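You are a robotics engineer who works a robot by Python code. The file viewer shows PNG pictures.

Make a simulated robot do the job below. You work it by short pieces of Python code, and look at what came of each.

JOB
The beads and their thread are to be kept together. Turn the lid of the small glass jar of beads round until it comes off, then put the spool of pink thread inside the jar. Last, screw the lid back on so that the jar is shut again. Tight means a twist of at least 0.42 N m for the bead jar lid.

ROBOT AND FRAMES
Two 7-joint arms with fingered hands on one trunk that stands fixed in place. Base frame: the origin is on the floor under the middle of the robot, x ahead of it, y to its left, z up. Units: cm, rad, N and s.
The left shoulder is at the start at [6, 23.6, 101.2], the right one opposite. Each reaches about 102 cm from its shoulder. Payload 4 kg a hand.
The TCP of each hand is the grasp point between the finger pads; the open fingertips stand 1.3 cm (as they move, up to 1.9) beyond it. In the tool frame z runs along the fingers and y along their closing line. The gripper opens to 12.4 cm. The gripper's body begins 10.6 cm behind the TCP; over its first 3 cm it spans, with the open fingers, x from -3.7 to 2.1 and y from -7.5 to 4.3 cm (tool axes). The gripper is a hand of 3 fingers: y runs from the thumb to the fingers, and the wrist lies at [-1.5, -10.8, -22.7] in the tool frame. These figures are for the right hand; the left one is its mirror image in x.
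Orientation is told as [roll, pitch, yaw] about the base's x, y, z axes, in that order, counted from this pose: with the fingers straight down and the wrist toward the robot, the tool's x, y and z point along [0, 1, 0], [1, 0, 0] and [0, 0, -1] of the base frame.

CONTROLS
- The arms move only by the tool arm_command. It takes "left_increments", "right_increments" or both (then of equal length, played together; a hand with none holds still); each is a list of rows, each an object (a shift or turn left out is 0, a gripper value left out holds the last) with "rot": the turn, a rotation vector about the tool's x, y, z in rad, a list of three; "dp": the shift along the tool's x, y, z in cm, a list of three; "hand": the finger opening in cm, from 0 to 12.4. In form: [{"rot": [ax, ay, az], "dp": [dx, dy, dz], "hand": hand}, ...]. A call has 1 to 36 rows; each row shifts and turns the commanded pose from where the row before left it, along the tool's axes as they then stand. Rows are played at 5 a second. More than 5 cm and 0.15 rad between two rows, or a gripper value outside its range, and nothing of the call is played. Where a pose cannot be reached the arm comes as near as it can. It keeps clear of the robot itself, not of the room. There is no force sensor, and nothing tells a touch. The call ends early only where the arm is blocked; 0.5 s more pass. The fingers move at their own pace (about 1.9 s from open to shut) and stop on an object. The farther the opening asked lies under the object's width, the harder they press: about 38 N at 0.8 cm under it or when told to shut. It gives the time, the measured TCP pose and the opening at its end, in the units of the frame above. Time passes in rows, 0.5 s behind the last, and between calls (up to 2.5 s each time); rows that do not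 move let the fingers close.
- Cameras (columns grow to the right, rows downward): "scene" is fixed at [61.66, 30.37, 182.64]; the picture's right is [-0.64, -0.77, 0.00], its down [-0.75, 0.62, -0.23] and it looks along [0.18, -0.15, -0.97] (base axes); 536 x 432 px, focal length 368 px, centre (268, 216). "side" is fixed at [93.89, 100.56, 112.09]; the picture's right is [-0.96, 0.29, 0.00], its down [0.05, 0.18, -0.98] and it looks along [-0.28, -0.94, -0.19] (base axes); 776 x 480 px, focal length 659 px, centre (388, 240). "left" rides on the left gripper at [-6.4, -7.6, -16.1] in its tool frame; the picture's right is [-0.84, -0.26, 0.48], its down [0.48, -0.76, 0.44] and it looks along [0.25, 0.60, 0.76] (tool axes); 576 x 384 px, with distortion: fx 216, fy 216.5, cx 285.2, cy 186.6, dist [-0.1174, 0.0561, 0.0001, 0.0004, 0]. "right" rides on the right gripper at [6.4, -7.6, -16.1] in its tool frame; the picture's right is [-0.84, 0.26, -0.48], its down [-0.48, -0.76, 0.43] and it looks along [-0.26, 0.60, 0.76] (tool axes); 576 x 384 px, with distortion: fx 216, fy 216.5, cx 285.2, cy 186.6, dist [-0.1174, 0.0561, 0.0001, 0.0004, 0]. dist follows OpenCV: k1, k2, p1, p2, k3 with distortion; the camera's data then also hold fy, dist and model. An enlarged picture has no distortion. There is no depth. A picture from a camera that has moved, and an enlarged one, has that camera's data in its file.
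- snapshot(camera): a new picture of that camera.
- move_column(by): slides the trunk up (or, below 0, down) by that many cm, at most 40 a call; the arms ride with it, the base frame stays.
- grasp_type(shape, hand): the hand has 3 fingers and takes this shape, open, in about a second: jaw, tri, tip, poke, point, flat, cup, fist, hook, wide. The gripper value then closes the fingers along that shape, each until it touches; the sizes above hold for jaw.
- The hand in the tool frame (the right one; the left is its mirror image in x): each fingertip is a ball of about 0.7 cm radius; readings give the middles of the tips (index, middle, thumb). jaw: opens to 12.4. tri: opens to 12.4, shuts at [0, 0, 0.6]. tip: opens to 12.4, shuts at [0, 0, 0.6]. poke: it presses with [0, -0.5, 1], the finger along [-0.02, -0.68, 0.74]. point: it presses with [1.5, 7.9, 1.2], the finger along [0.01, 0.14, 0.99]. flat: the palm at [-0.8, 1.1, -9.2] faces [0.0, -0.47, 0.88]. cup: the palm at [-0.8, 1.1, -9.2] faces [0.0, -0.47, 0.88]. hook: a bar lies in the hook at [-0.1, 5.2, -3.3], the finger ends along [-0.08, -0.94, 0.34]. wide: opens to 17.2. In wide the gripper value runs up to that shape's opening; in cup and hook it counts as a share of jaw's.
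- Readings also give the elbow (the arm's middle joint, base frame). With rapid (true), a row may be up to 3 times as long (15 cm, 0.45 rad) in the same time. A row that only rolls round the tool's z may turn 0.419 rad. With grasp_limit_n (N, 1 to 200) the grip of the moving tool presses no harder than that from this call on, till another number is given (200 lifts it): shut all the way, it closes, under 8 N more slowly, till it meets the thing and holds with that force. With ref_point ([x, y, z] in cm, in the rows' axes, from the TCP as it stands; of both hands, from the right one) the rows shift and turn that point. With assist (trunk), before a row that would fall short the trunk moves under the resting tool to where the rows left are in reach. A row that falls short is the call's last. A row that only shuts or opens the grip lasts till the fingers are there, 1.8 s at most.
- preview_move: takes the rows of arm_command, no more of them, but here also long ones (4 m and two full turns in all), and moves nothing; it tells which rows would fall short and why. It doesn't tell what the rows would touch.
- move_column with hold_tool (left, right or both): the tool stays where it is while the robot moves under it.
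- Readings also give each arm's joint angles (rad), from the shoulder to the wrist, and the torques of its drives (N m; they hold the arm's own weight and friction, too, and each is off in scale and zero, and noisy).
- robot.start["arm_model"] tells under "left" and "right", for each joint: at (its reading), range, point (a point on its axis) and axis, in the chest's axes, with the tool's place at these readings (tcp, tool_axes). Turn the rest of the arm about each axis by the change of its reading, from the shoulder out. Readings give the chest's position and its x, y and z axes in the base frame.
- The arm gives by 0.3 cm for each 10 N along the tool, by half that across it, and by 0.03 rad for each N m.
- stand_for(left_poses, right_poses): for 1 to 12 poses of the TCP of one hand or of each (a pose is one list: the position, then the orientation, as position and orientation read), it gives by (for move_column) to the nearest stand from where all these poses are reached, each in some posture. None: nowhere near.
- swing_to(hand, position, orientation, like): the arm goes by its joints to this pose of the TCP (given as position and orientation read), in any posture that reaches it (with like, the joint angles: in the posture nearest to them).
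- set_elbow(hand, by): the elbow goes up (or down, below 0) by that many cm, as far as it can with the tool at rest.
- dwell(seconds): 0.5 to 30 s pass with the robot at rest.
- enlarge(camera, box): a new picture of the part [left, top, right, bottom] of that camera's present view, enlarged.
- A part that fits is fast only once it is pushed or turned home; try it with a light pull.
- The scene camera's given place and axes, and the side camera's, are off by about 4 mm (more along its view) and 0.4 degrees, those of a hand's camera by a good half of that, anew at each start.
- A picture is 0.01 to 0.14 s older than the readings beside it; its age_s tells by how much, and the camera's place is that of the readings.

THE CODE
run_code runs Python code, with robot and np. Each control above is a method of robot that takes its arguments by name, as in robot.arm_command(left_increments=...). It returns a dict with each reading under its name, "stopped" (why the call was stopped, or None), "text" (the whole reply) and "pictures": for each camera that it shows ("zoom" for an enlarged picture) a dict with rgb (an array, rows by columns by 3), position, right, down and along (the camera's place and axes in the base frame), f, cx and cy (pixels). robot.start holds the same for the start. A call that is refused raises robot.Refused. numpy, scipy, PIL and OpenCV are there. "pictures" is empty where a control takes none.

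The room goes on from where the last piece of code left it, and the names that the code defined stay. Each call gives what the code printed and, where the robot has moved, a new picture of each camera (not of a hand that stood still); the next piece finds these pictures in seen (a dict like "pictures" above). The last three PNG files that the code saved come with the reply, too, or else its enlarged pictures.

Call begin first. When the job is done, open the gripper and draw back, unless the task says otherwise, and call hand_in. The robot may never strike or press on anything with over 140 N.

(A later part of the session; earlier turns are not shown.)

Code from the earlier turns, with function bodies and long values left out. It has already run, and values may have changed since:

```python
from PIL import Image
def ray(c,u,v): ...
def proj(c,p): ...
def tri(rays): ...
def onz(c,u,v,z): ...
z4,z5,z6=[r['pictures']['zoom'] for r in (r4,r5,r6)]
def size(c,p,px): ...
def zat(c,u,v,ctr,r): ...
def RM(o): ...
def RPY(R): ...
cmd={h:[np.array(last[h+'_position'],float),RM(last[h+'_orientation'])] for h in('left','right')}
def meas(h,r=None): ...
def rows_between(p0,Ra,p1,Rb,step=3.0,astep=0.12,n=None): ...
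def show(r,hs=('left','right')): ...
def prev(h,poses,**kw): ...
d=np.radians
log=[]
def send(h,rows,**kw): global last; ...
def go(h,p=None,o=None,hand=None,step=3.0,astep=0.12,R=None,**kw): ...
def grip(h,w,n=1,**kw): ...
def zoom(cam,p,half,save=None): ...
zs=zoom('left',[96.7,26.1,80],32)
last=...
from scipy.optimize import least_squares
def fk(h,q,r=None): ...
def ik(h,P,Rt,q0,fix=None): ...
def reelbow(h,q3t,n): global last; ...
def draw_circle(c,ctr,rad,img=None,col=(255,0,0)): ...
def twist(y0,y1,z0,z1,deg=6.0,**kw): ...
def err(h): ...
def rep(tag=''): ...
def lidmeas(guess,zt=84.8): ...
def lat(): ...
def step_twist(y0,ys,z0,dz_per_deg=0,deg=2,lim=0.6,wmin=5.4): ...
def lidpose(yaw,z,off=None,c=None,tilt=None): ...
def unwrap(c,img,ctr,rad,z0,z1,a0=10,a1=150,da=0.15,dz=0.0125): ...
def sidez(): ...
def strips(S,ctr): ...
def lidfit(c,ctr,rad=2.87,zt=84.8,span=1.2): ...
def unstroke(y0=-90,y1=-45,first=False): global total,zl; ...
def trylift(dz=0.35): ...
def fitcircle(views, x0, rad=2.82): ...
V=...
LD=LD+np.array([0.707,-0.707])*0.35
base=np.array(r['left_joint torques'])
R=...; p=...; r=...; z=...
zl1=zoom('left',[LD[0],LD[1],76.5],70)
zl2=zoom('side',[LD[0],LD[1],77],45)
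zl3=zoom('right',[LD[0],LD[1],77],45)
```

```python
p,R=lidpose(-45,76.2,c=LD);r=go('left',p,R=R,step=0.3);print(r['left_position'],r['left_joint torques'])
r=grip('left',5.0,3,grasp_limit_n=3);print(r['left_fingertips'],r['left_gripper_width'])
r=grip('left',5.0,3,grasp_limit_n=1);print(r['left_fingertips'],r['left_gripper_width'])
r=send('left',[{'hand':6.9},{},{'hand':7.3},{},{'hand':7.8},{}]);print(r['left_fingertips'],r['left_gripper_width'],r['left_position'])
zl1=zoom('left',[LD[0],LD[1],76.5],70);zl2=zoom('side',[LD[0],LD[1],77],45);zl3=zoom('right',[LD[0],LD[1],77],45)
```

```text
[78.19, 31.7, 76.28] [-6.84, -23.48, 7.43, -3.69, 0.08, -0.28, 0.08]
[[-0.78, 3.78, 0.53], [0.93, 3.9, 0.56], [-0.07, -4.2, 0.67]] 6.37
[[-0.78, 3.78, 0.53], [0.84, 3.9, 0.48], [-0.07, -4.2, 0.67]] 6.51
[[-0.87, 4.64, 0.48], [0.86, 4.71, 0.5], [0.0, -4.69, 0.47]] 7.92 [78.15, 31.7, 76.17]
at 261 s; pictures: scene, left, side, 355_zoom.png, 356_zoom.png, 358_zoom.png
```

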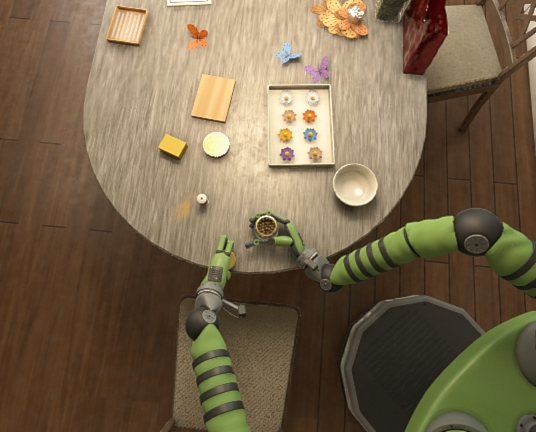

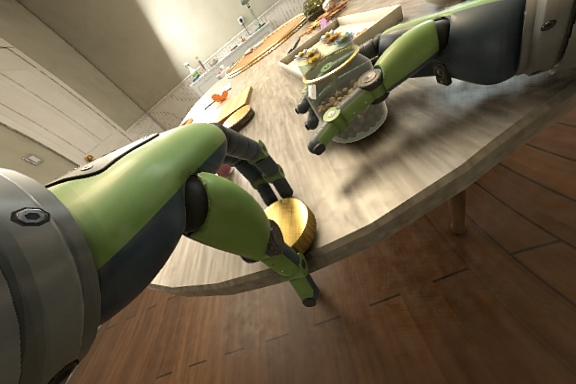

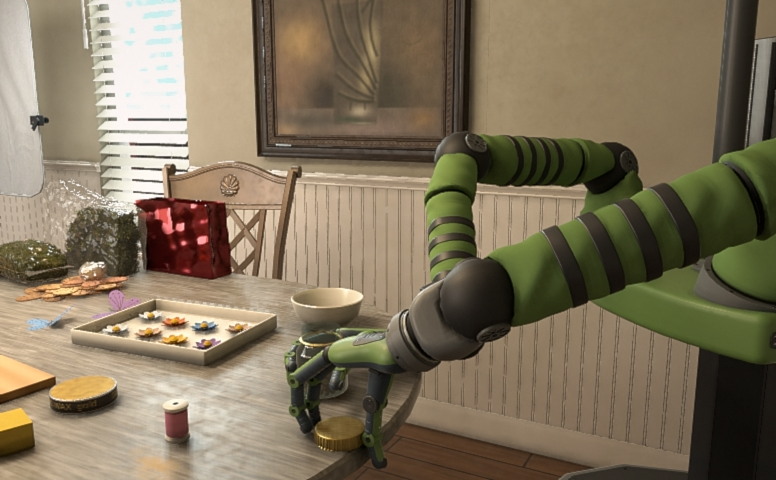

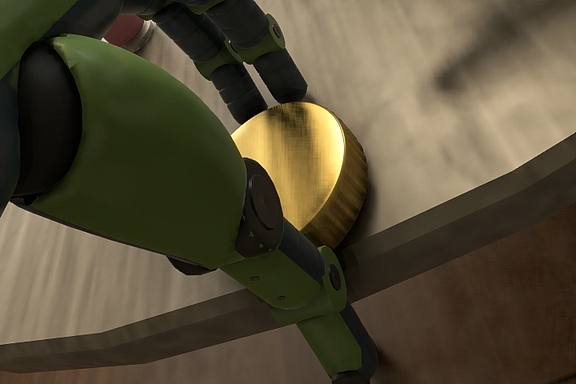

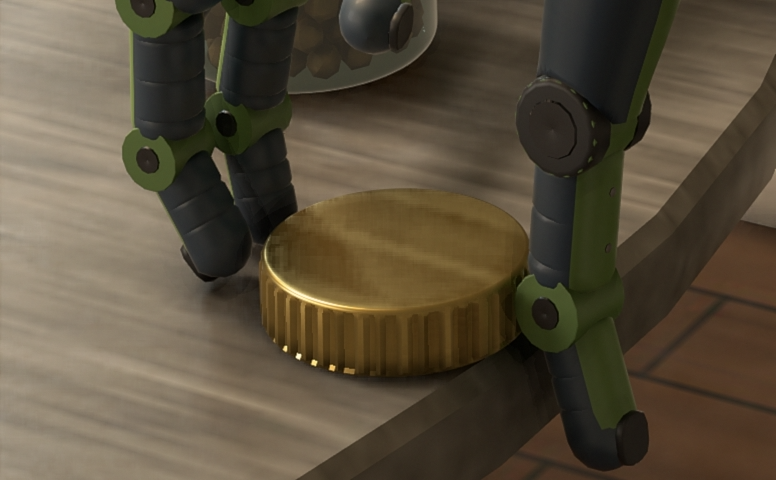

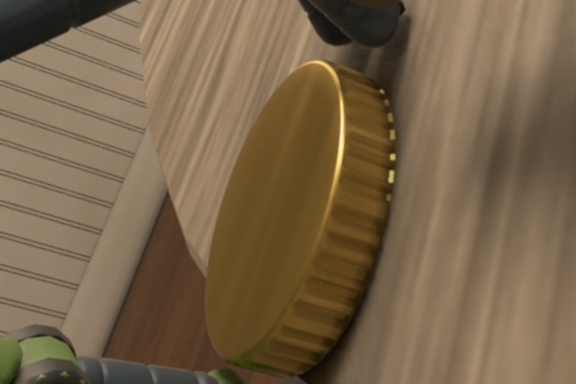

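```python
r=grip('left',9.0,1,grasp_limit_n=200)
p,R=cmd['left'];r=go('left',p+[0,0,4],step=0.8)
r=go('left',p+[0,0,14],step=2.5)
SP=np.array([96.7,26.1])
r=go('left',[SP[0],SP[1],90],[0,-d(18),0],hand=2.9)
r=go('left',[SP[0],SP[1],85],[0,-d(18),0],step=1.5);show(r,['left']);print(r['left_fingertips'])
zl1=zoom('left',[SP[0],SP[1],80],40);zl2=zoom('side',[SP[0],SP[1],83],70);zl3=zoom('right',[SP[0],SP[1],82],45)
```

```text
t 267.9 stopped None chest z 101.08
left p [96.39, 26.3, 84.97] o [0.0, -0.315, 0.001] w 3.01 | cmd [96.7 26.1 85. ] [-0.    -0.314 -0.   ]
    q [-0.033, 1.101, -0.185, 0.88, -0.335, 0.195, 0.148] tau [-9.5, -27.67, 1.7, -9.75, 0.04, -0.85, 0.08] elb [43.4, 28.2, 115.23]
[[-0.79, 2.14, 0.45], [0.92, 2.01, 0.31], [-0.04, -2.17, 0.83]]
at 268 s; pictures: scene, left, side, 366_zoom.png, 367_zoom.png, 369_zoom.png
```

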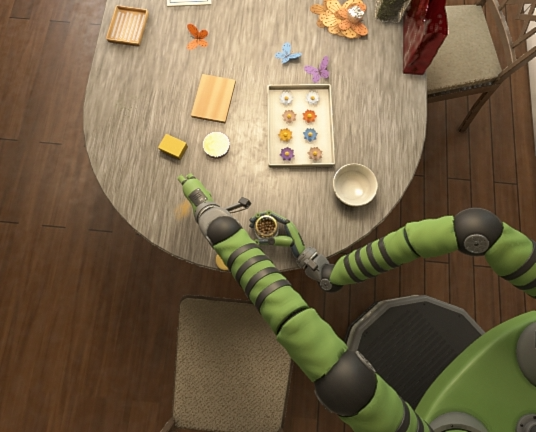

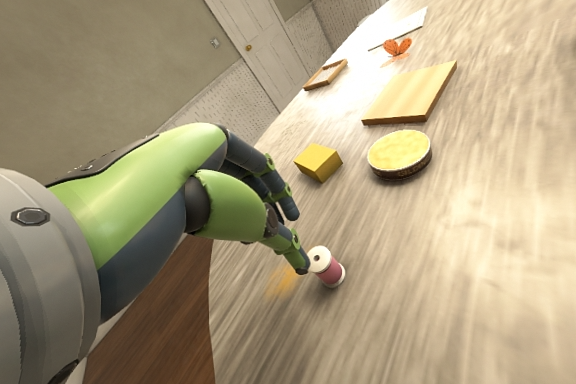

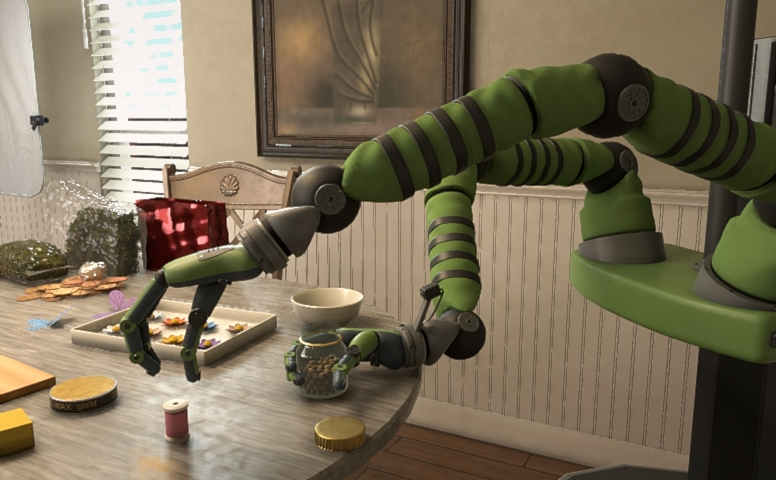

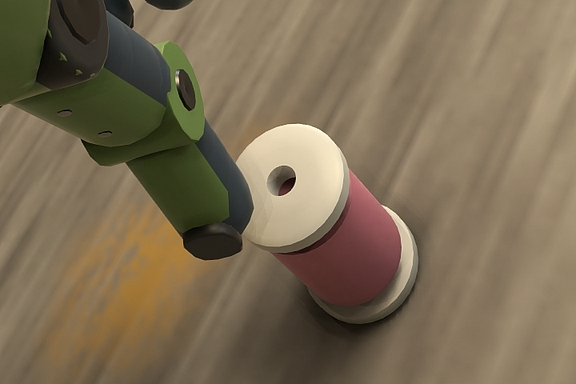

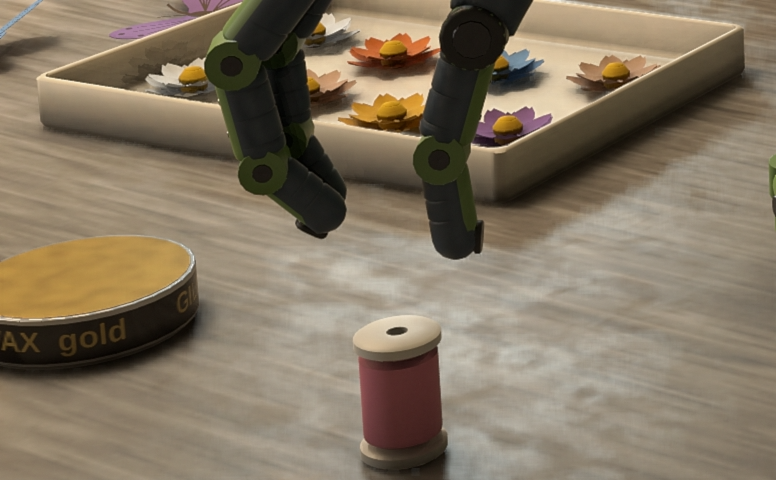

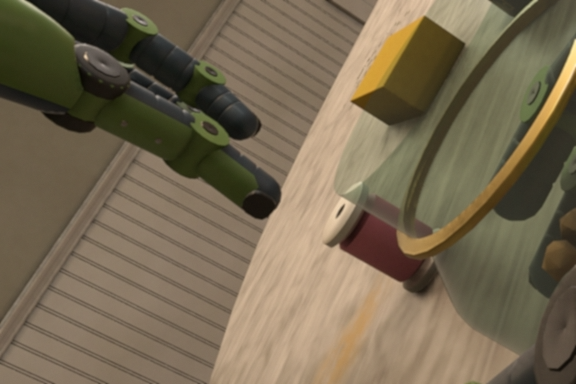

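```python
print(tri([ray(zl1,281.5,180.5),ray(zs,276,196),ray(z5,249.5,170)]))
print(tri([ray(zl1,281.5,180.5),ray(zs,276,196),ray(z5,249.5,170),ray(zl3,341,212),ray(z6,305,41)]))
for zz in (80,80.3): print(onz(zl1,281.5,180.5,zz))
# side camera offset from the fingertips
p,R=meas('left');T=[p+R@np.array(f) for f in last['left_fingertips']];print(T,proj(zl2,np.array(T)))
print('thumb-to-spool in side view', onz(zl2,397,331,80.0), size(zl2,[96.7,26.1,80],1))
for t in (8,10,12):
    prev('left',[([96.7,26.1,79.6],[0,-d(t),0])])
```

```text
(array([96.494, 25.949, 80.44 ]), [0.04, 0.09, 0.05])
(array([96.696, 25.934, 80.223]), [0.13, 0.17, 0.1, 0.13, 0.3])
[96.834 26.146 80.   ]
[96.623 26.041 80.3  ]
[array([98.565, 25.512, 85.205]), array([98.396, 27.222, 85.298]), array([94.584, 26.258, 83.509])] [[325.696 177.379]
 [328.802 192.529]
 [455.076 221.139]]
thumb-to-spool in side view [96.622 26.52  80.   ] 0.03324823558032555
1 every row is in reach
left fingertips at the last pose, as now bent (base frame): [[98.5, 25.5, 79.3], [98.5, 27.2, 79.3], [94.3, 26.2, 78.4]]
1 every row is in reach
left fingertips at the last pose, as now bent (base frame): [[98.5, 25.5, 79.4], [98.5, 27.2, 79.4], [94.3, 26.2, 78.4]]
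1 every row is in reach
left fingertips at the last pose, as now bent (base frame): [[98.5, 25.5, 79.5], [98.5, 27.2, 79.5], [94.3, 26.2, 78.3]]
at 268 s; pictures: scene, side
```

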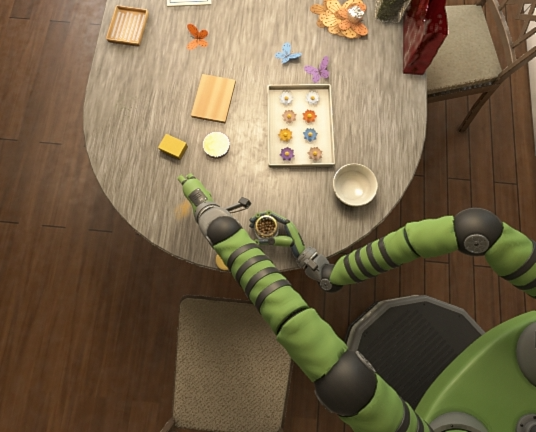

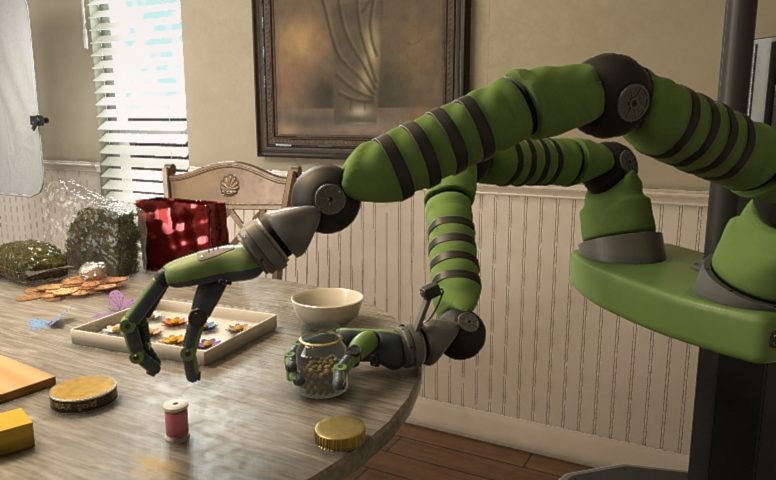

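```python
oS=[0,-d(10),0]
r=go('left',[96.5,25.8,84],oS,hand=5.5,step=0.6,astep=0.04);r=grip('left',5.5,1)
e=err('left')[0];print(e,r['left_joint angles'])
tgt=np.array([96.2,25.95,79.75])
r=go('left',tgt-e*[1,1,0]+[0,0,1.5],step=0.8)
e=err('left')[0];print(e)
r=go('left',tgt-e,step=0.5);show(r,['left'])
r=grip('left',4.0,1)
zl1=zoom('left',[SP[0],SP[1],79],40);zl2=zoom('side',[SP[0],SP[1],79],45);zl3=zoom('right',[SP[0],SP[1],79],32)
```

```text
[-0.35  0.25 -0.05] [0.002, 1.204, -0.101, 0.632, -0.316, 0.482, 0.07]
[-0.15  0.07  0.  ]
t 271.8 stopped None chest z 101.08
left p [96.04, 25.96, 79.74] o [-0.001, -0.174, 0.001] w 5.5 | cmd [96.35 25.88 79.75] [-0.    -0.175 -0.   ]
    q [0.017, 1.25, -0.11, 0.649, -0.318, 0.417, 0.077] tau [-9.82, -29.19, 1.54, -8.96, 0.11, -0.89, 0.12] elb [44.94, 27.6, 109.18]
at 273 s; pictures: scene, left, side, 381_zoom.png, 382_zoom.png, 384_zoom.png
```

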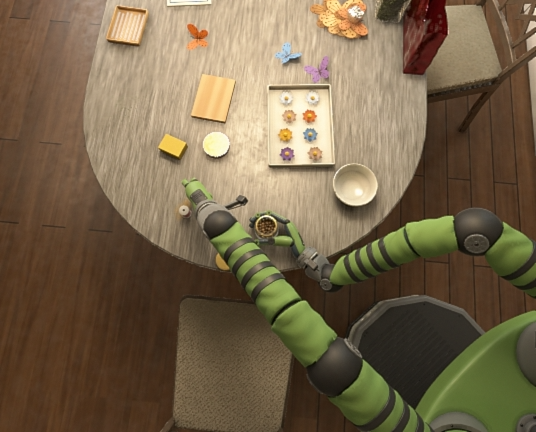

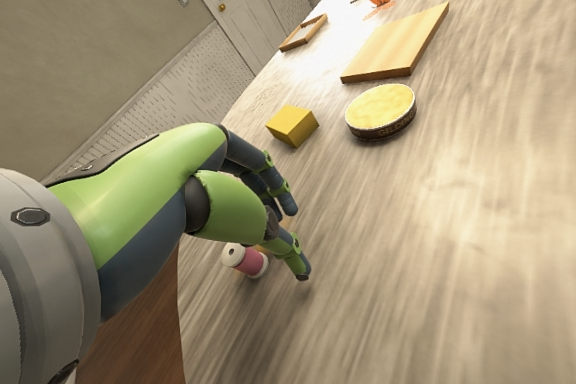

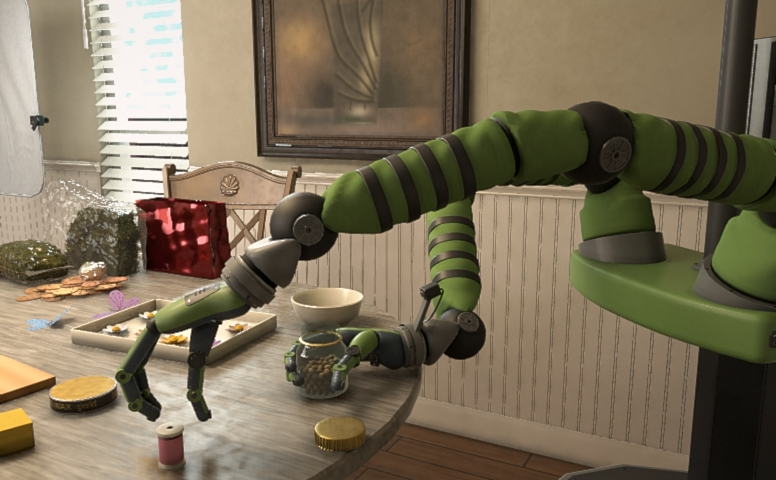

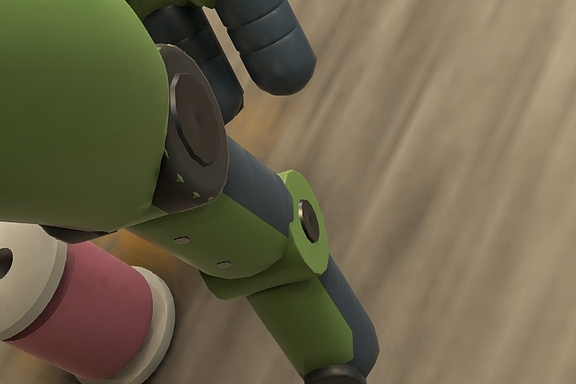

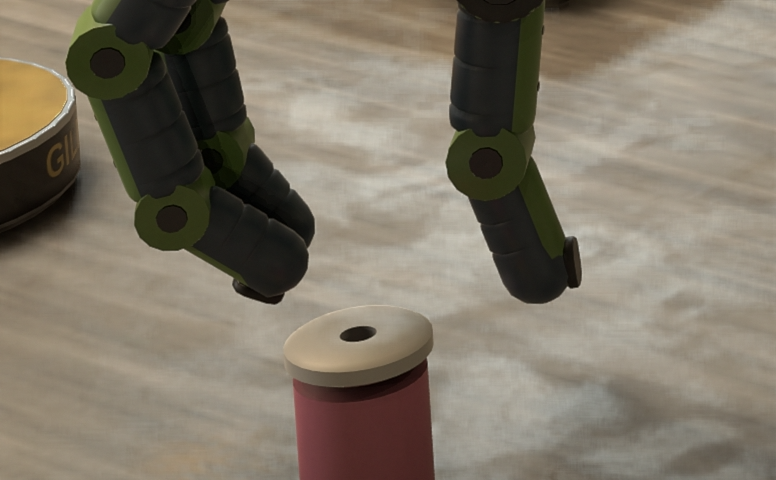

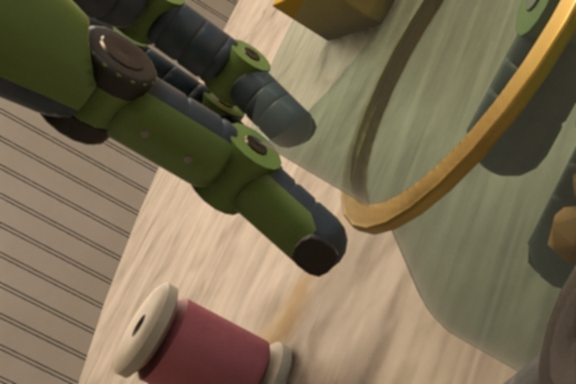

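```python
for r in log[-7:]:
    print(r['t'],r['left_position'],r['left_orientation'],r['left_gripper_width'],r['left_fingertips'],r['left_joint torques'],r['left_joint angles'])
print(tri([ray(zl2,358,334),ray(zl3,140,324),ray(zl1,-5,266)]))
print(onz(zl2,358,334,80.0),onz(zl3,140,324,80.1),onz(zl1,-5,266,80.3))
```

```text
266.6 [96.16, 26.25, 90.13] [-0.003, -0.311, 0.002] 3.01 [[-0.79, 2.14, 0.45], [0.92, 2.01, 0.31], [-0.04, -2.17, 0.83]] [-9.9, -27.02, 1.73, -9.47, 0.0, -1.04, 0.14] [-0.045, 1.044, -0.161, 0.864, -0.337, 0.276, 0.133]
267.9 [96.39, 26.3, 84.97] [0.0, -0.315, 0.001] 3.01 [[-0.79, 2.14, 0.45], [0.92, 2.01, 0.31], [-0.04, -2.17, 0.83]] [-9.5, -27.67, 1.7, -9.75, 0.04, -0.85, 0.08] [-0.033, 1.101, -0.185, 0.88, -0.335, 0.195, 0.148]
269.1 [96.15, 26.04, 83.97] [-0.003, -0.174, 0.002] 5.5 [[-0.84, 3.48, 0.46], [0.85, 3.47, 0.52], [0.04, -3.59, 0.64]] [-9.33, -28.38, 1.87, -9.73, 0.12, -0.72, 0.07] [0.002, 1.204, -0.101, 0.632, -0.316, 0.482, 0.07]
269.3 [96.15, 26.05, 83.95] [-0.001, -0.174, 0.002] 5.5 [[-0.84, 3.48, 0.46], [0.85, 3.47, 0.52], [0.04, -3.59, 0.64]] [-10.17, -28.68, 1.3, -9.22, 0.11, -0.91, 0.12] [0.002, 1.204, -0.101, 0.632, -0.316, 0.482, 0.07]
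270.7 [96.4, 25.77, 81.25] [-0.001, -0.174, 0.002] 5.5 [[-0.84, 3.48, 0.46], [0.85, 3.47, 0.52], [0.04, -3.59, 0.64]] [-10.2, -28.66, 1.46, -9.75, 0.05, -0.93, 0.18] [0.01, 1.237, -0.108, 0.637, -0.318, 0.442, 0.077]
271.8 [96.04, 25.96, 79.74] [-0.001, -0.174, 0.001] 5.5 [[-0.84, 3.48, 0.46], [0.85, 3.47, 0.52], [0.04, -3.59, 0.64]] [-9.82, -29.19, 1.54, -8.96, 0.11, -0.89, 0.12] [0.017, 1.25, -0.11, 0.649, -0.318, 0.417, 0.077]
272.9 [95.99, 25.95, 79.79] [-0.001, -0.174, 0.002] 3.94 [[-0.8, 2.66, 0.49], [0.89, 2.68, 0.39], [0.09, -2.71, 0.79]] [-10.03, -28.96, 1.72, -9.36, 0.07, -0.82, 0.12] [0.016, 1.246, -0.112, 0.656, -0.318, 0.414, 0.079]
(array([97.28 , 32.225, 80.079]), [0.24, 0.2, 0.17])
[97.123 32.511 80.   ] [97.502 32.114 80.1  ] [97.258 32.237 80.3  ]
at 273 s; pictures: none, as the robot has not moved
```

```python
p,R=cmd['left'];r=go('left',p+[0,0,5.5],step=1.2)
SP=np.array([97.2,32.15])
oS=[0,-d(11),d(6)]
prev('left',[([97.1,32.0,84],oS),([97.1,32.0,79.7],oS)])
r=go('left',[97.05,32.0,84.5],oS,hand=6.5,step=1.2,astep=0.04);show(r,['left'])
zl1=zoom('left',[SP[0],SP[1],79],40);zl2=zoom('side',[SP[0],SP[1],81],55)
Image.fromarray(draw_circle(zl1,[SP[0],SP[1],80.3],1.43)).save('a.png');Image.fromarray(zl2['rgb']).save('b.png')
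```

```text
2 every row is in reach
left fingertips at the last pose, as now bent (base frame): [[99.5, 31.6, 79.6], [99.3, 33.3, 79.7], [94.2, 32.0, 78.3]]
t 276.9 stopped None chest z 101.08
left p [96.63, 32.15, 84.28] o [-0.006, -0.193, 0.111] w 6.52 | cmd [97.05 32.   84.5 ] [-0.    -0.192  0.105]
    q [0.045, 1.206, -0.152, 0.59, -0.309, 0.48, 0.127] tau [-10.06, -29.46, 0.79, -9.51, -0.03, -0.9, 0.07] elb [44.54, 29.24, 110.41]
at 277 s; pictures: scene, left, side, a.png, b.png
```

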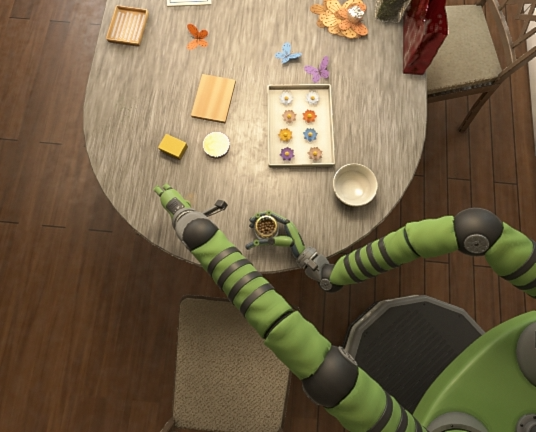

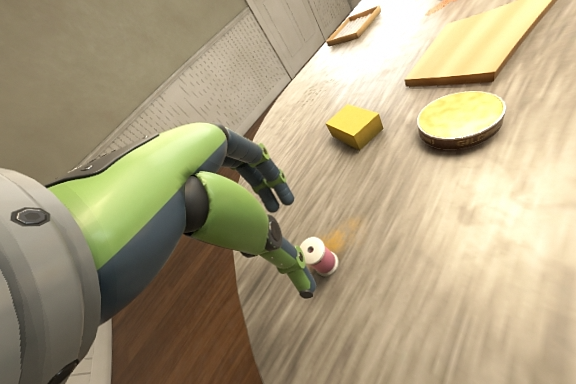

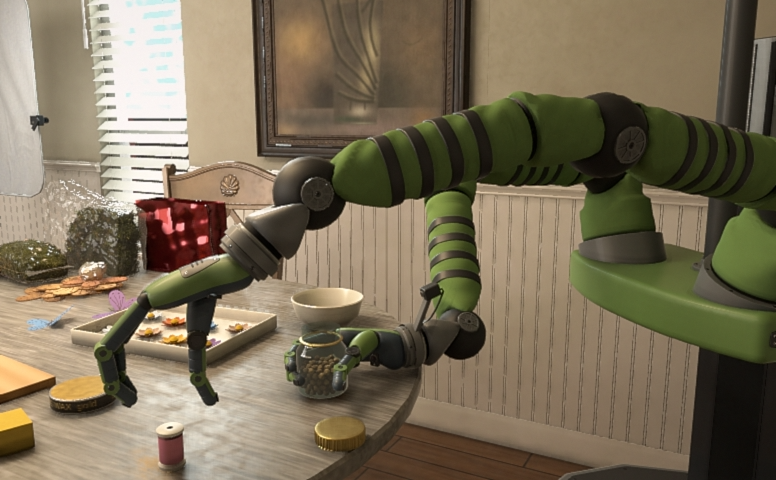

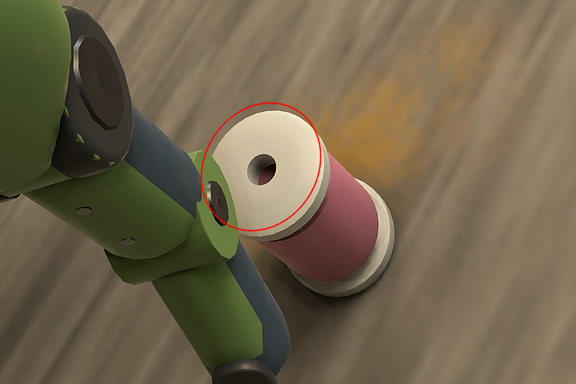

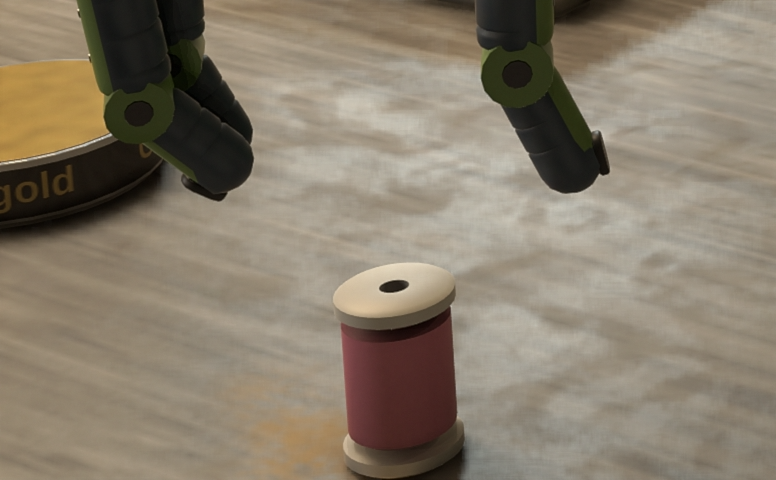

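```python
q=onz(zl1,261.5,169.5,80.3);print(q)
tgt=np.array([q[0]-0.35,q[1]-0.12,79.75])
e=err('left')[0]
r=go('left',tgt-e*[1,1,0]+[0,0,1.5],step=0.7);print(err('left')[0])
r=go('left',tgt-(e+err('left')[0])/2,step=0.4);show(r,['left']);print(tgt)
zl1=zoom('left',[SP[0],SP[1],79],40);zl2=zoom('side',[SP[0],SP[1],79],45);zl3=zoom('right',[SP[0],SP[1],79],32)
```

```text
[97.056 32.108 80.3  ]
[-0.336  0.102 -0.28 ]
t 280.4 stopped None chest z 101.08
left p [96.78, 31.99, 79.79] o [-0.005, -0.19, 0.107] w 6.52 | cmd [97.084 31.862 80.   ] [-0.    -0.192  0.105]
    q [0.061, 1.26, -0.161, 0.59, -0.309, 0.424, 0.136] tau [-10.08, -29.48, 1.17, -9.67, 0.08, -0.86, 0.11] elb [44.86, 28.9, 107.78]
[96.706 31.988 79.75 ]
at 280 s; pictures: scene, left, side, 396_zoom.png, 397_zoom.png, 399_zoom.png
```

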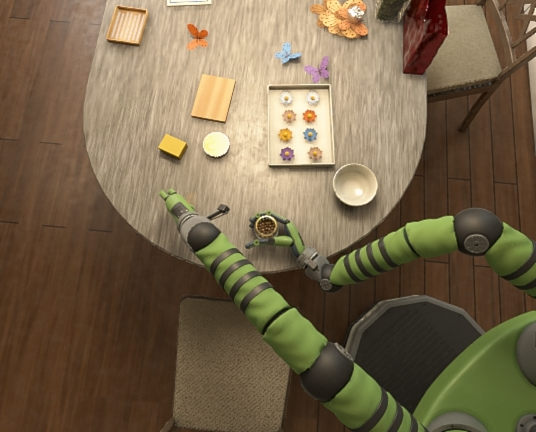

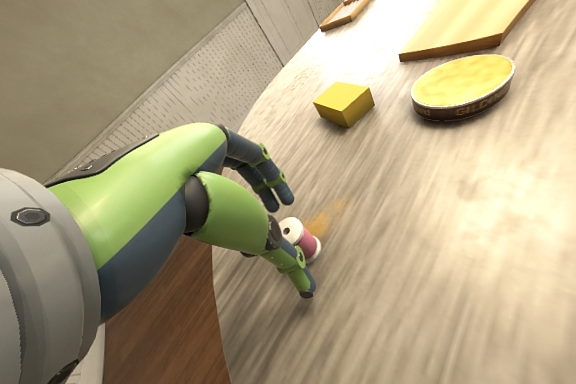

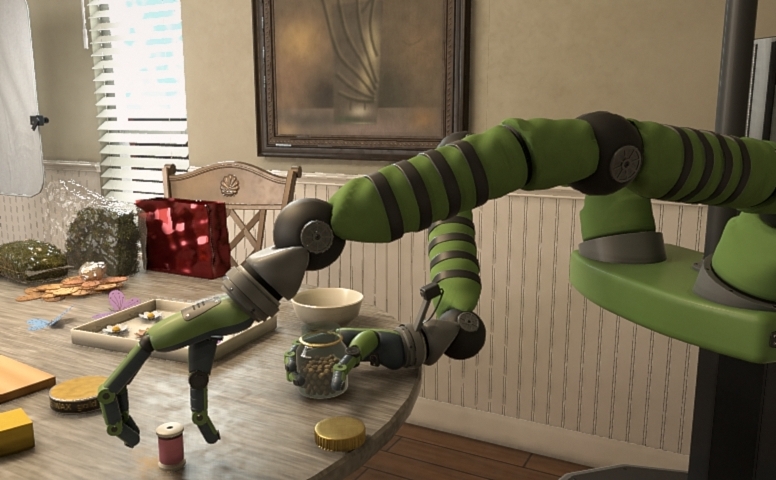

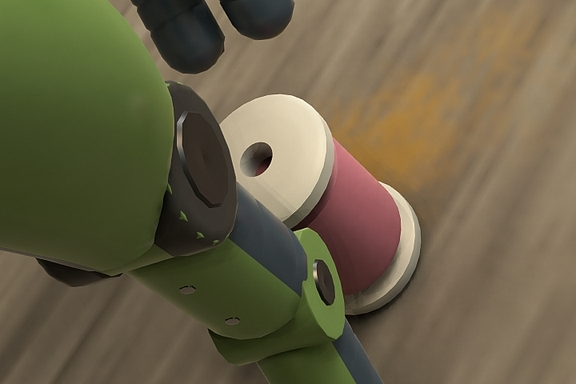

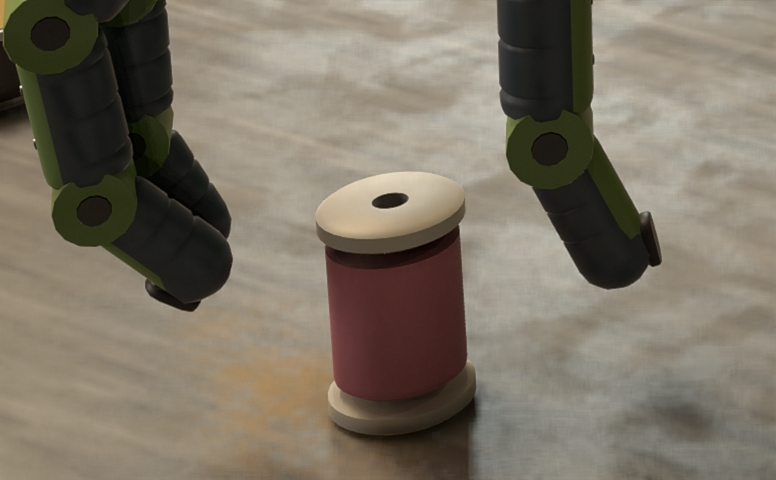

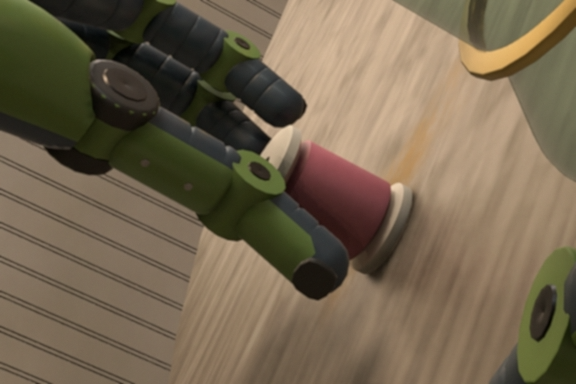

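```python
q=onz(zl1,256,159,80.3);p,R=meas('left');print(q,R.T@(q-p))
r=send('left',[{'hand':w} for w in (6.0,5.6,5.2,4.8,4.4,4.4)],grasp_limit_n=5);print(r['left_fingertips'])
za=zoom('side',[SP[0],SP[1],79],45)
r=grip('left',0.0,4,grasp_limit_n=5);print(r['left_fingertips'],r['left_gripper_width'])
zl1=zoom('left',[SP[0],SP[1],79],40);zl2=zoom('side',[SP[0],SP[1],79],45);zl3=zoom('right',[SP[0],SP[1],79],32)
```

```text
[97.137 32.042 80.3  ] [ 0.012  0.451 -0.433]
[[-0.86, 2.91, 0.51], [0.87, 2.97, 0.49], [-0.01, -3.04, 0.81]]
[[-0.82, 2.03, 0.52], [0.84, 2.0, 0.53], [-0.02, -2.24, 0.8]] 2.8
at 285 s; pictures: scene, left, side, 405_zoom.png, 406_zoom.png, 408_zoom.png
```

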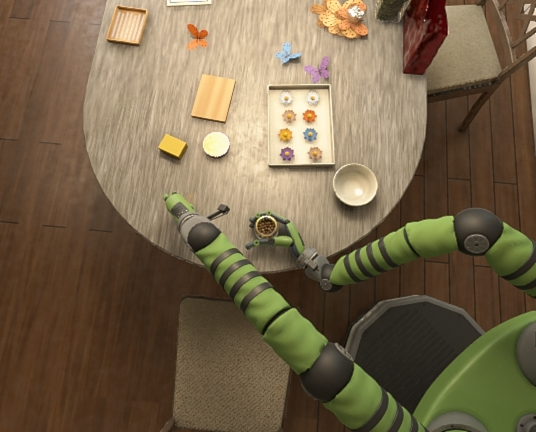

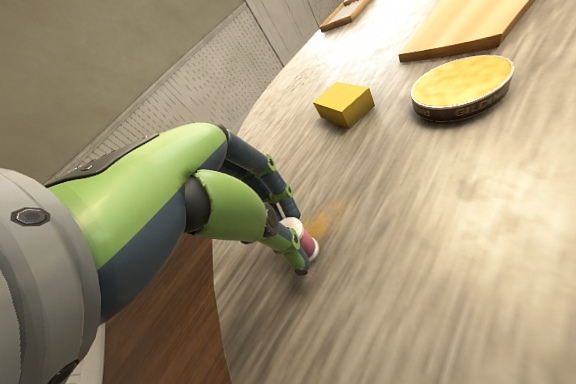

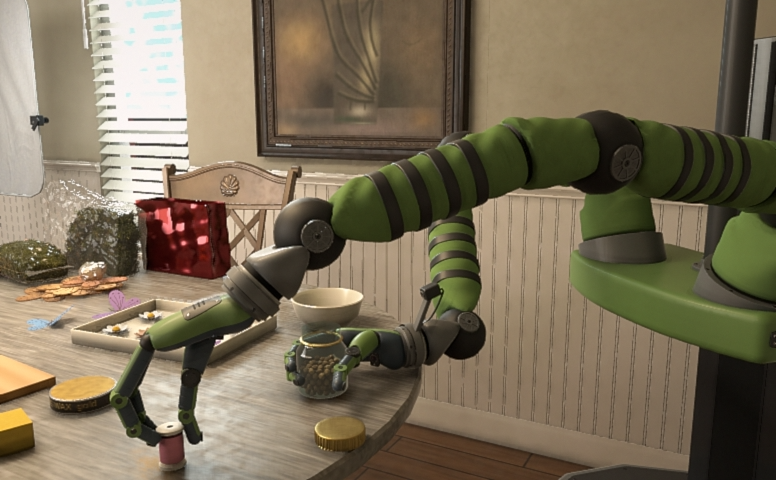

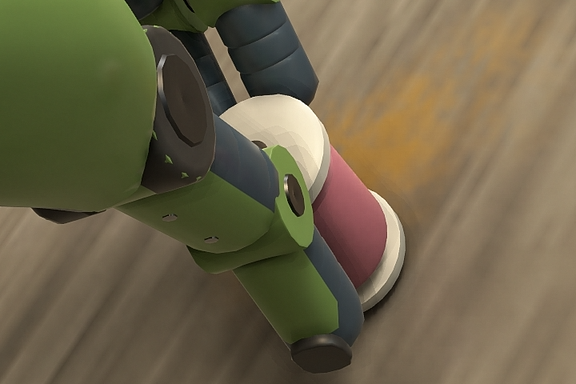

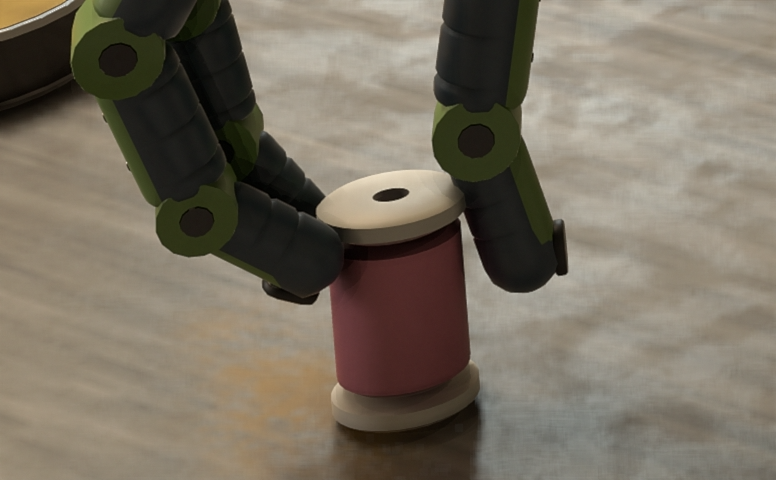

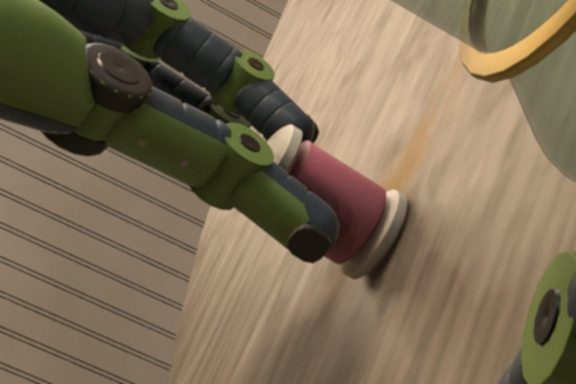

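```python
p,R=cmd['left'];r=go('left',p+[0,0,2],step=0.4);print(r['left_gripper_width'],r['left_fingertips'])
za=zoom('side',[SP[0],SP[1],81],45)
assert r['left_gripper_width']>2.3
r=go('left',p+[-2,0,12.5],step=1.5)
r=go('left',[78.0,17.2,92.5],step=2.0);show(r);print(r['left_fingertips'])
zl1=zoom('left',[78,17.2,86],60);zl2=zoom('side',[78,17.2,87],70);zl3=zoom('right',[78,17.2,87],90)
```

```text
2.86 [[-0.86, 2.01, 0.55], [0.95, 1.88, 0.53], [0.08, -2.22, 0.75]]
t 291.9 stopped None chest z 101.08
left p [77.67, 17.38, 92.21] o [0.001, -0.187, 0.108] w 2.76 | cmd [78.  17.2 92.5] [-0.    -0.192  0.105]
    q [-0.696, 0.764, -0.761, 1.649, -0.38, 0.108, 0.616] tau [-6.72, -17.17, -1.82, -8.9, 0.1, -0.8, 0.13] elb [30.54, 17.09, 132.0]
right p [79.69, 20.94, 79.71] o [1.476, -0.003, -0.784] w 6.76 | cmd [79.595 20.926 79.636] [ 1.475  0.    -0.785]
    q [-0.227, 1.482, 0.386, 1.36, 0.201, -1.222, 0.723] tau [-8.43, -27.44, 8.93, -3.69, -0.77, -0.76, 0.02] elb [44.48, -13.72, 104.67]
[[-0.81, 1.98, 0.41], [0.95, 1.88, 0.53], [0.08, -2.22, 0.75]]
at 292 s; pictures: scene, left, side, 415_zoom.png, 416_zoom.png, 418_zoom.png
```

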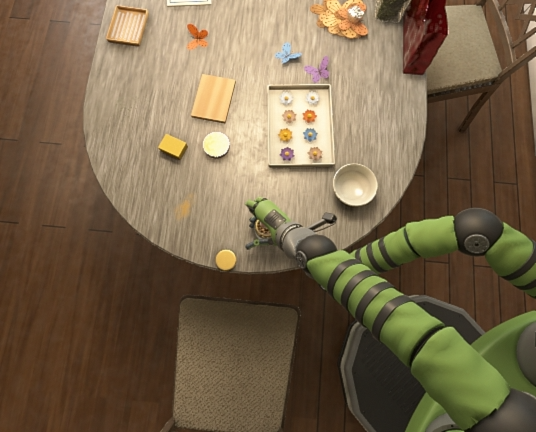

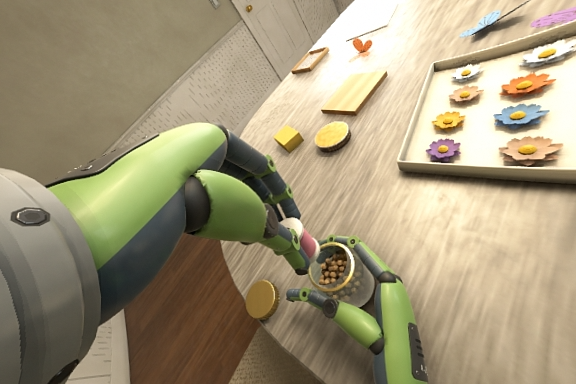

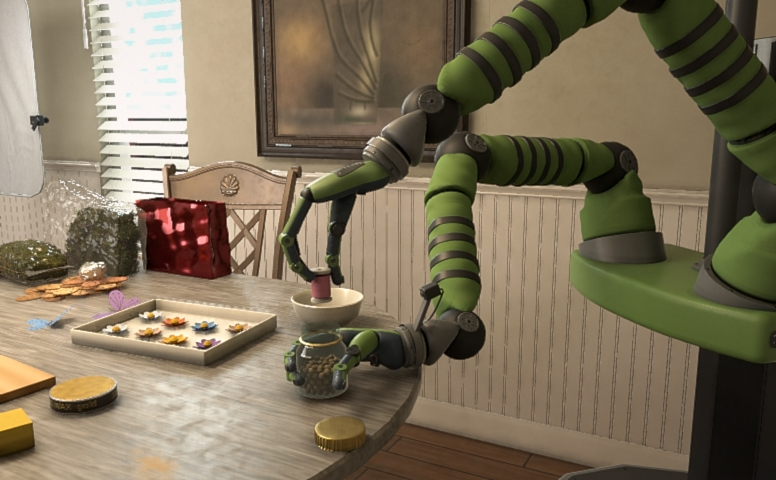

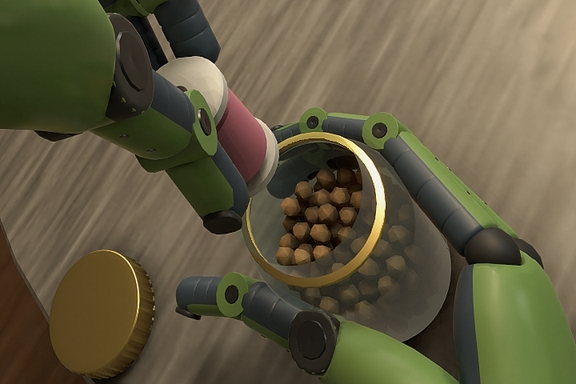

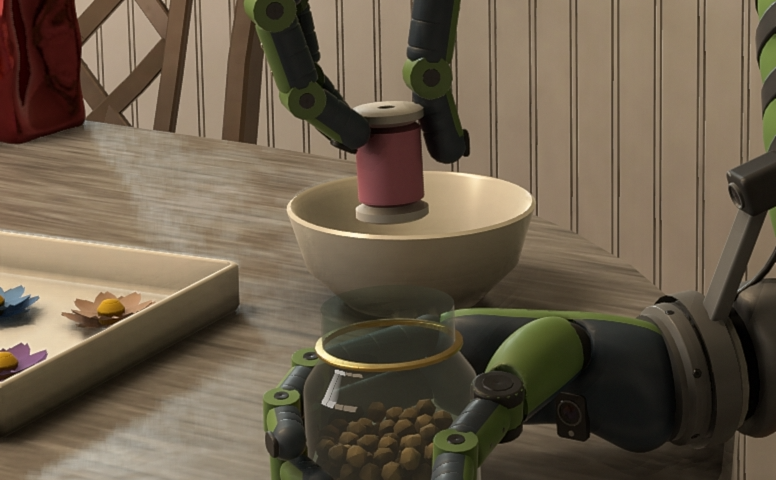

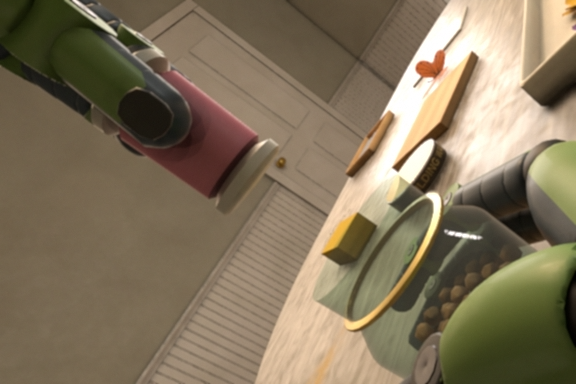

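```python
V=[(zl1,[(320,137),(355,150),(377,185),(378,225),(358,262),(325,281),(295,281),(265,262),(247,230),(290,141)],0.1),
   (zl2,[(319,347),(335,361),(370,367),(410,364),(445,354),(460,341),(440,326),(400,322),(360,325),(330,336)],0.5),
   (zl3,[(435,199),(436,225),(420,258),(395,293),(365,320),(349,324),(351,300),(375,255),(405,218)],0.25)]
for rad in (2.65,2.72):
    c,tl,sh,e=fitcircle(V,[78,17.2,83.1],rad);print(c,tl,sh,e)
def shifted(cam,s): k=dict(cam);k['position']=cam['position']-s;return k
cs,cr=shifted(zl2,sh[1]),shifted(zl3,sh[2])
print('spool foot',tri([ray(cs,392,214),ray(cr,250,178)]))
print('rim', zat(cs,388,321,c[:2],2.6), 'rim ends',onz(cs,321,305,84.6),onz(cs,454,300,84.6))
p,R=meas('left');print([p+R@np.array(f) for f in last['left_fingertips']])
```

```text
[77.974 17.141 83.542] [ 1.626 -0.647] [[-0.01  -0.039  0.057]
 [ 0.159  0.681 -0.539]
 [ 0.024  0.15  -0.451]] 0.6031293701143363
[78.2   17.274 83.1  ] [ 1.752 -1.048] [[-0.015 -0.017  0.026]
 [-0.139  0.216 -0.213]
 [ 0.15   0.06  -0.119]] 0.4354664548219979
spool foot (array([78.068, 17.558, 88.485]), [0.09, 0.09])
rim [78.733 19.819 84.879] rim ends [80.703 16.328 84.6  ] [75.599 17.224 84.6  ]
[array([79.767, 16.793, 92.174]), array([79.502, 18.535, 92.04 ]), array([75.631, 17.24 , 91.06 ])]
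at 292 s; pictures: none, as the robot has not moved
```

```python
p,R=cmd['left']
r=go('left',p+[0.1,-0.2,-3.0],step=0.6);rep();print(r['left_joint torques'])
r=go('left',p+[0.1,-0.2,-5.15],step=0.35);rep();print(r['left_joint torques'],r['left_position'],r['left_gripper_width'])
zl1=zoom('left',[78,17.2,85],50);zl2=zoom('side',[78,17.2,84],45);zl3=zoom('right',[78,17.2,85],70)
```

```text
t 293.4 L [-0.38  0.2  -0.03] [0.    0.005 0.003] 2.76 tau [0.13, -0.8, 0.15] | R [0.065 0.034 0.084] [-0.001 -0.003  0.001] 6.76 tau [-0.6, -0.68, -0.01]
[-7.5, -18.3, -2.77, -8.24, 0.13, -0.8, 0.15]
 t 295.1 L [-0.37  0.11  0.02] [0.    0.005 0.003] 2.76 tau [0.15, -0.81, 0.15] | R [0.075 0.024 0.084] [-0.001 -0.003  0.001] 6.76 tau [-0.63, -0.71, -0.01]
[-7.65, -18.56, -2.9, -7.98, 0.15, -0.81, 0.15] [77.73, 17.11, 87.37] 2.76
at 295 s; pictures: scene, left, side, 423_zoom.png, 424_zoom.png, 426_zoom.png
```

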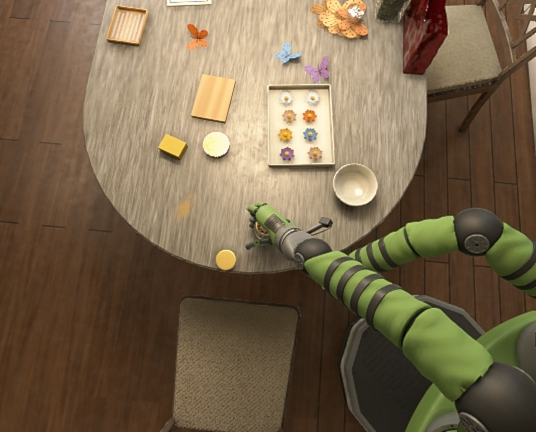

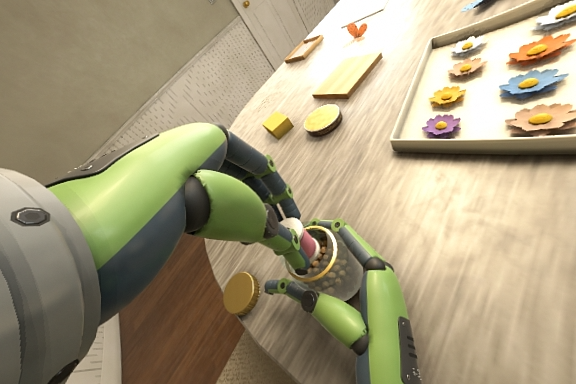

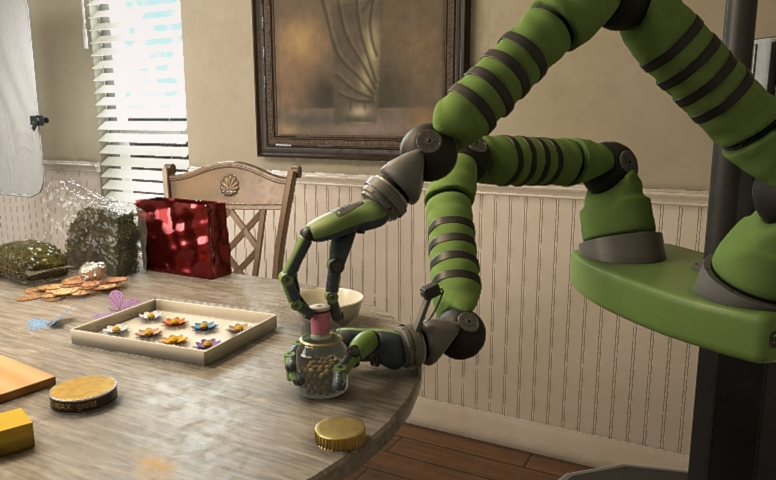

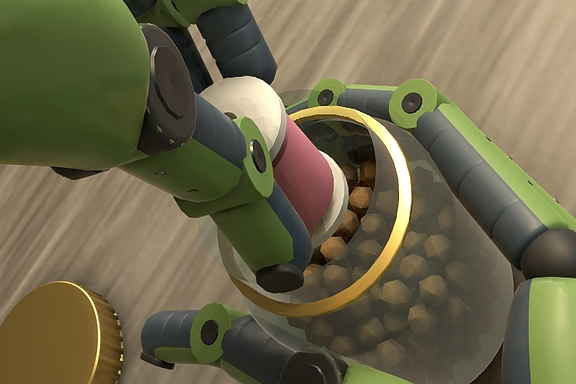

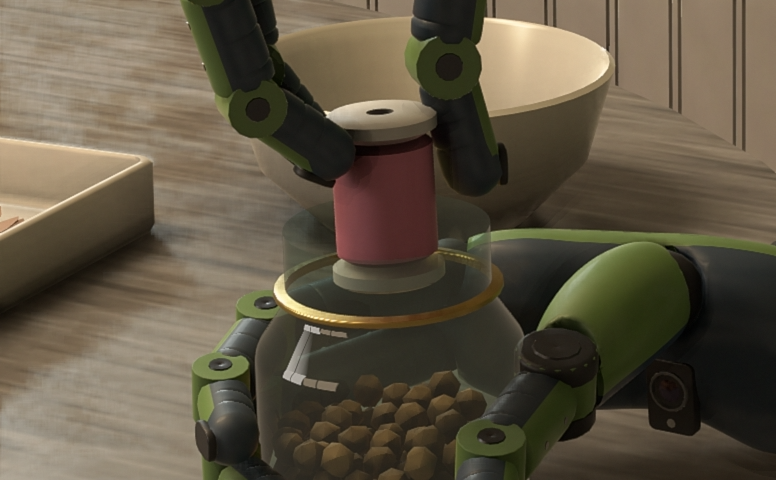

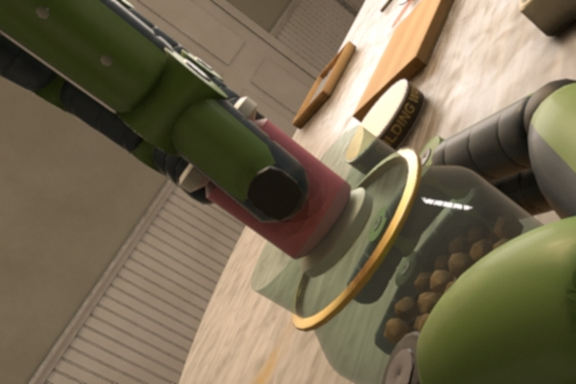

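```python
p,R=cmd['left']
r=go('left',p+[0.05,0,-0.5],step=0.2);rep();print(r['left_joint torques'])
r=send('left',[{'hand':3.4},{},{'hand':3.9},{},{'hand':4.5},{},{}]);print(r['left_gripper_width'])
za=zoom('side',[78,17.2,82],50)
r=go('left',p+[0,0,7],step=1.2,grasp_limit_n=200)
zl1=zoom('left',[78,17.2,83],45);zl2=zoom('side',[78,17.2,81],45);zl3=zoom('right',[78,17.2,83],70)
```

```text
t 296.0 L [-0.28  0.   -0.07] [0.    0.005 0.003] 2.76 tau [0.16, -0.72, 0.14] | R [0.075 0.024 0.084] [-0.001 -0.003  0.001] 6.76 tau [-0.86, -0.79, 0.05]
[-7.3, -18.61, -2.92, -7.98, 0.16, -0.72, 0.14]
4.38
at 301 s; pictures: scene, left, side, 433_zoom.png, 434_zoom.png, 436_zoom.png
```

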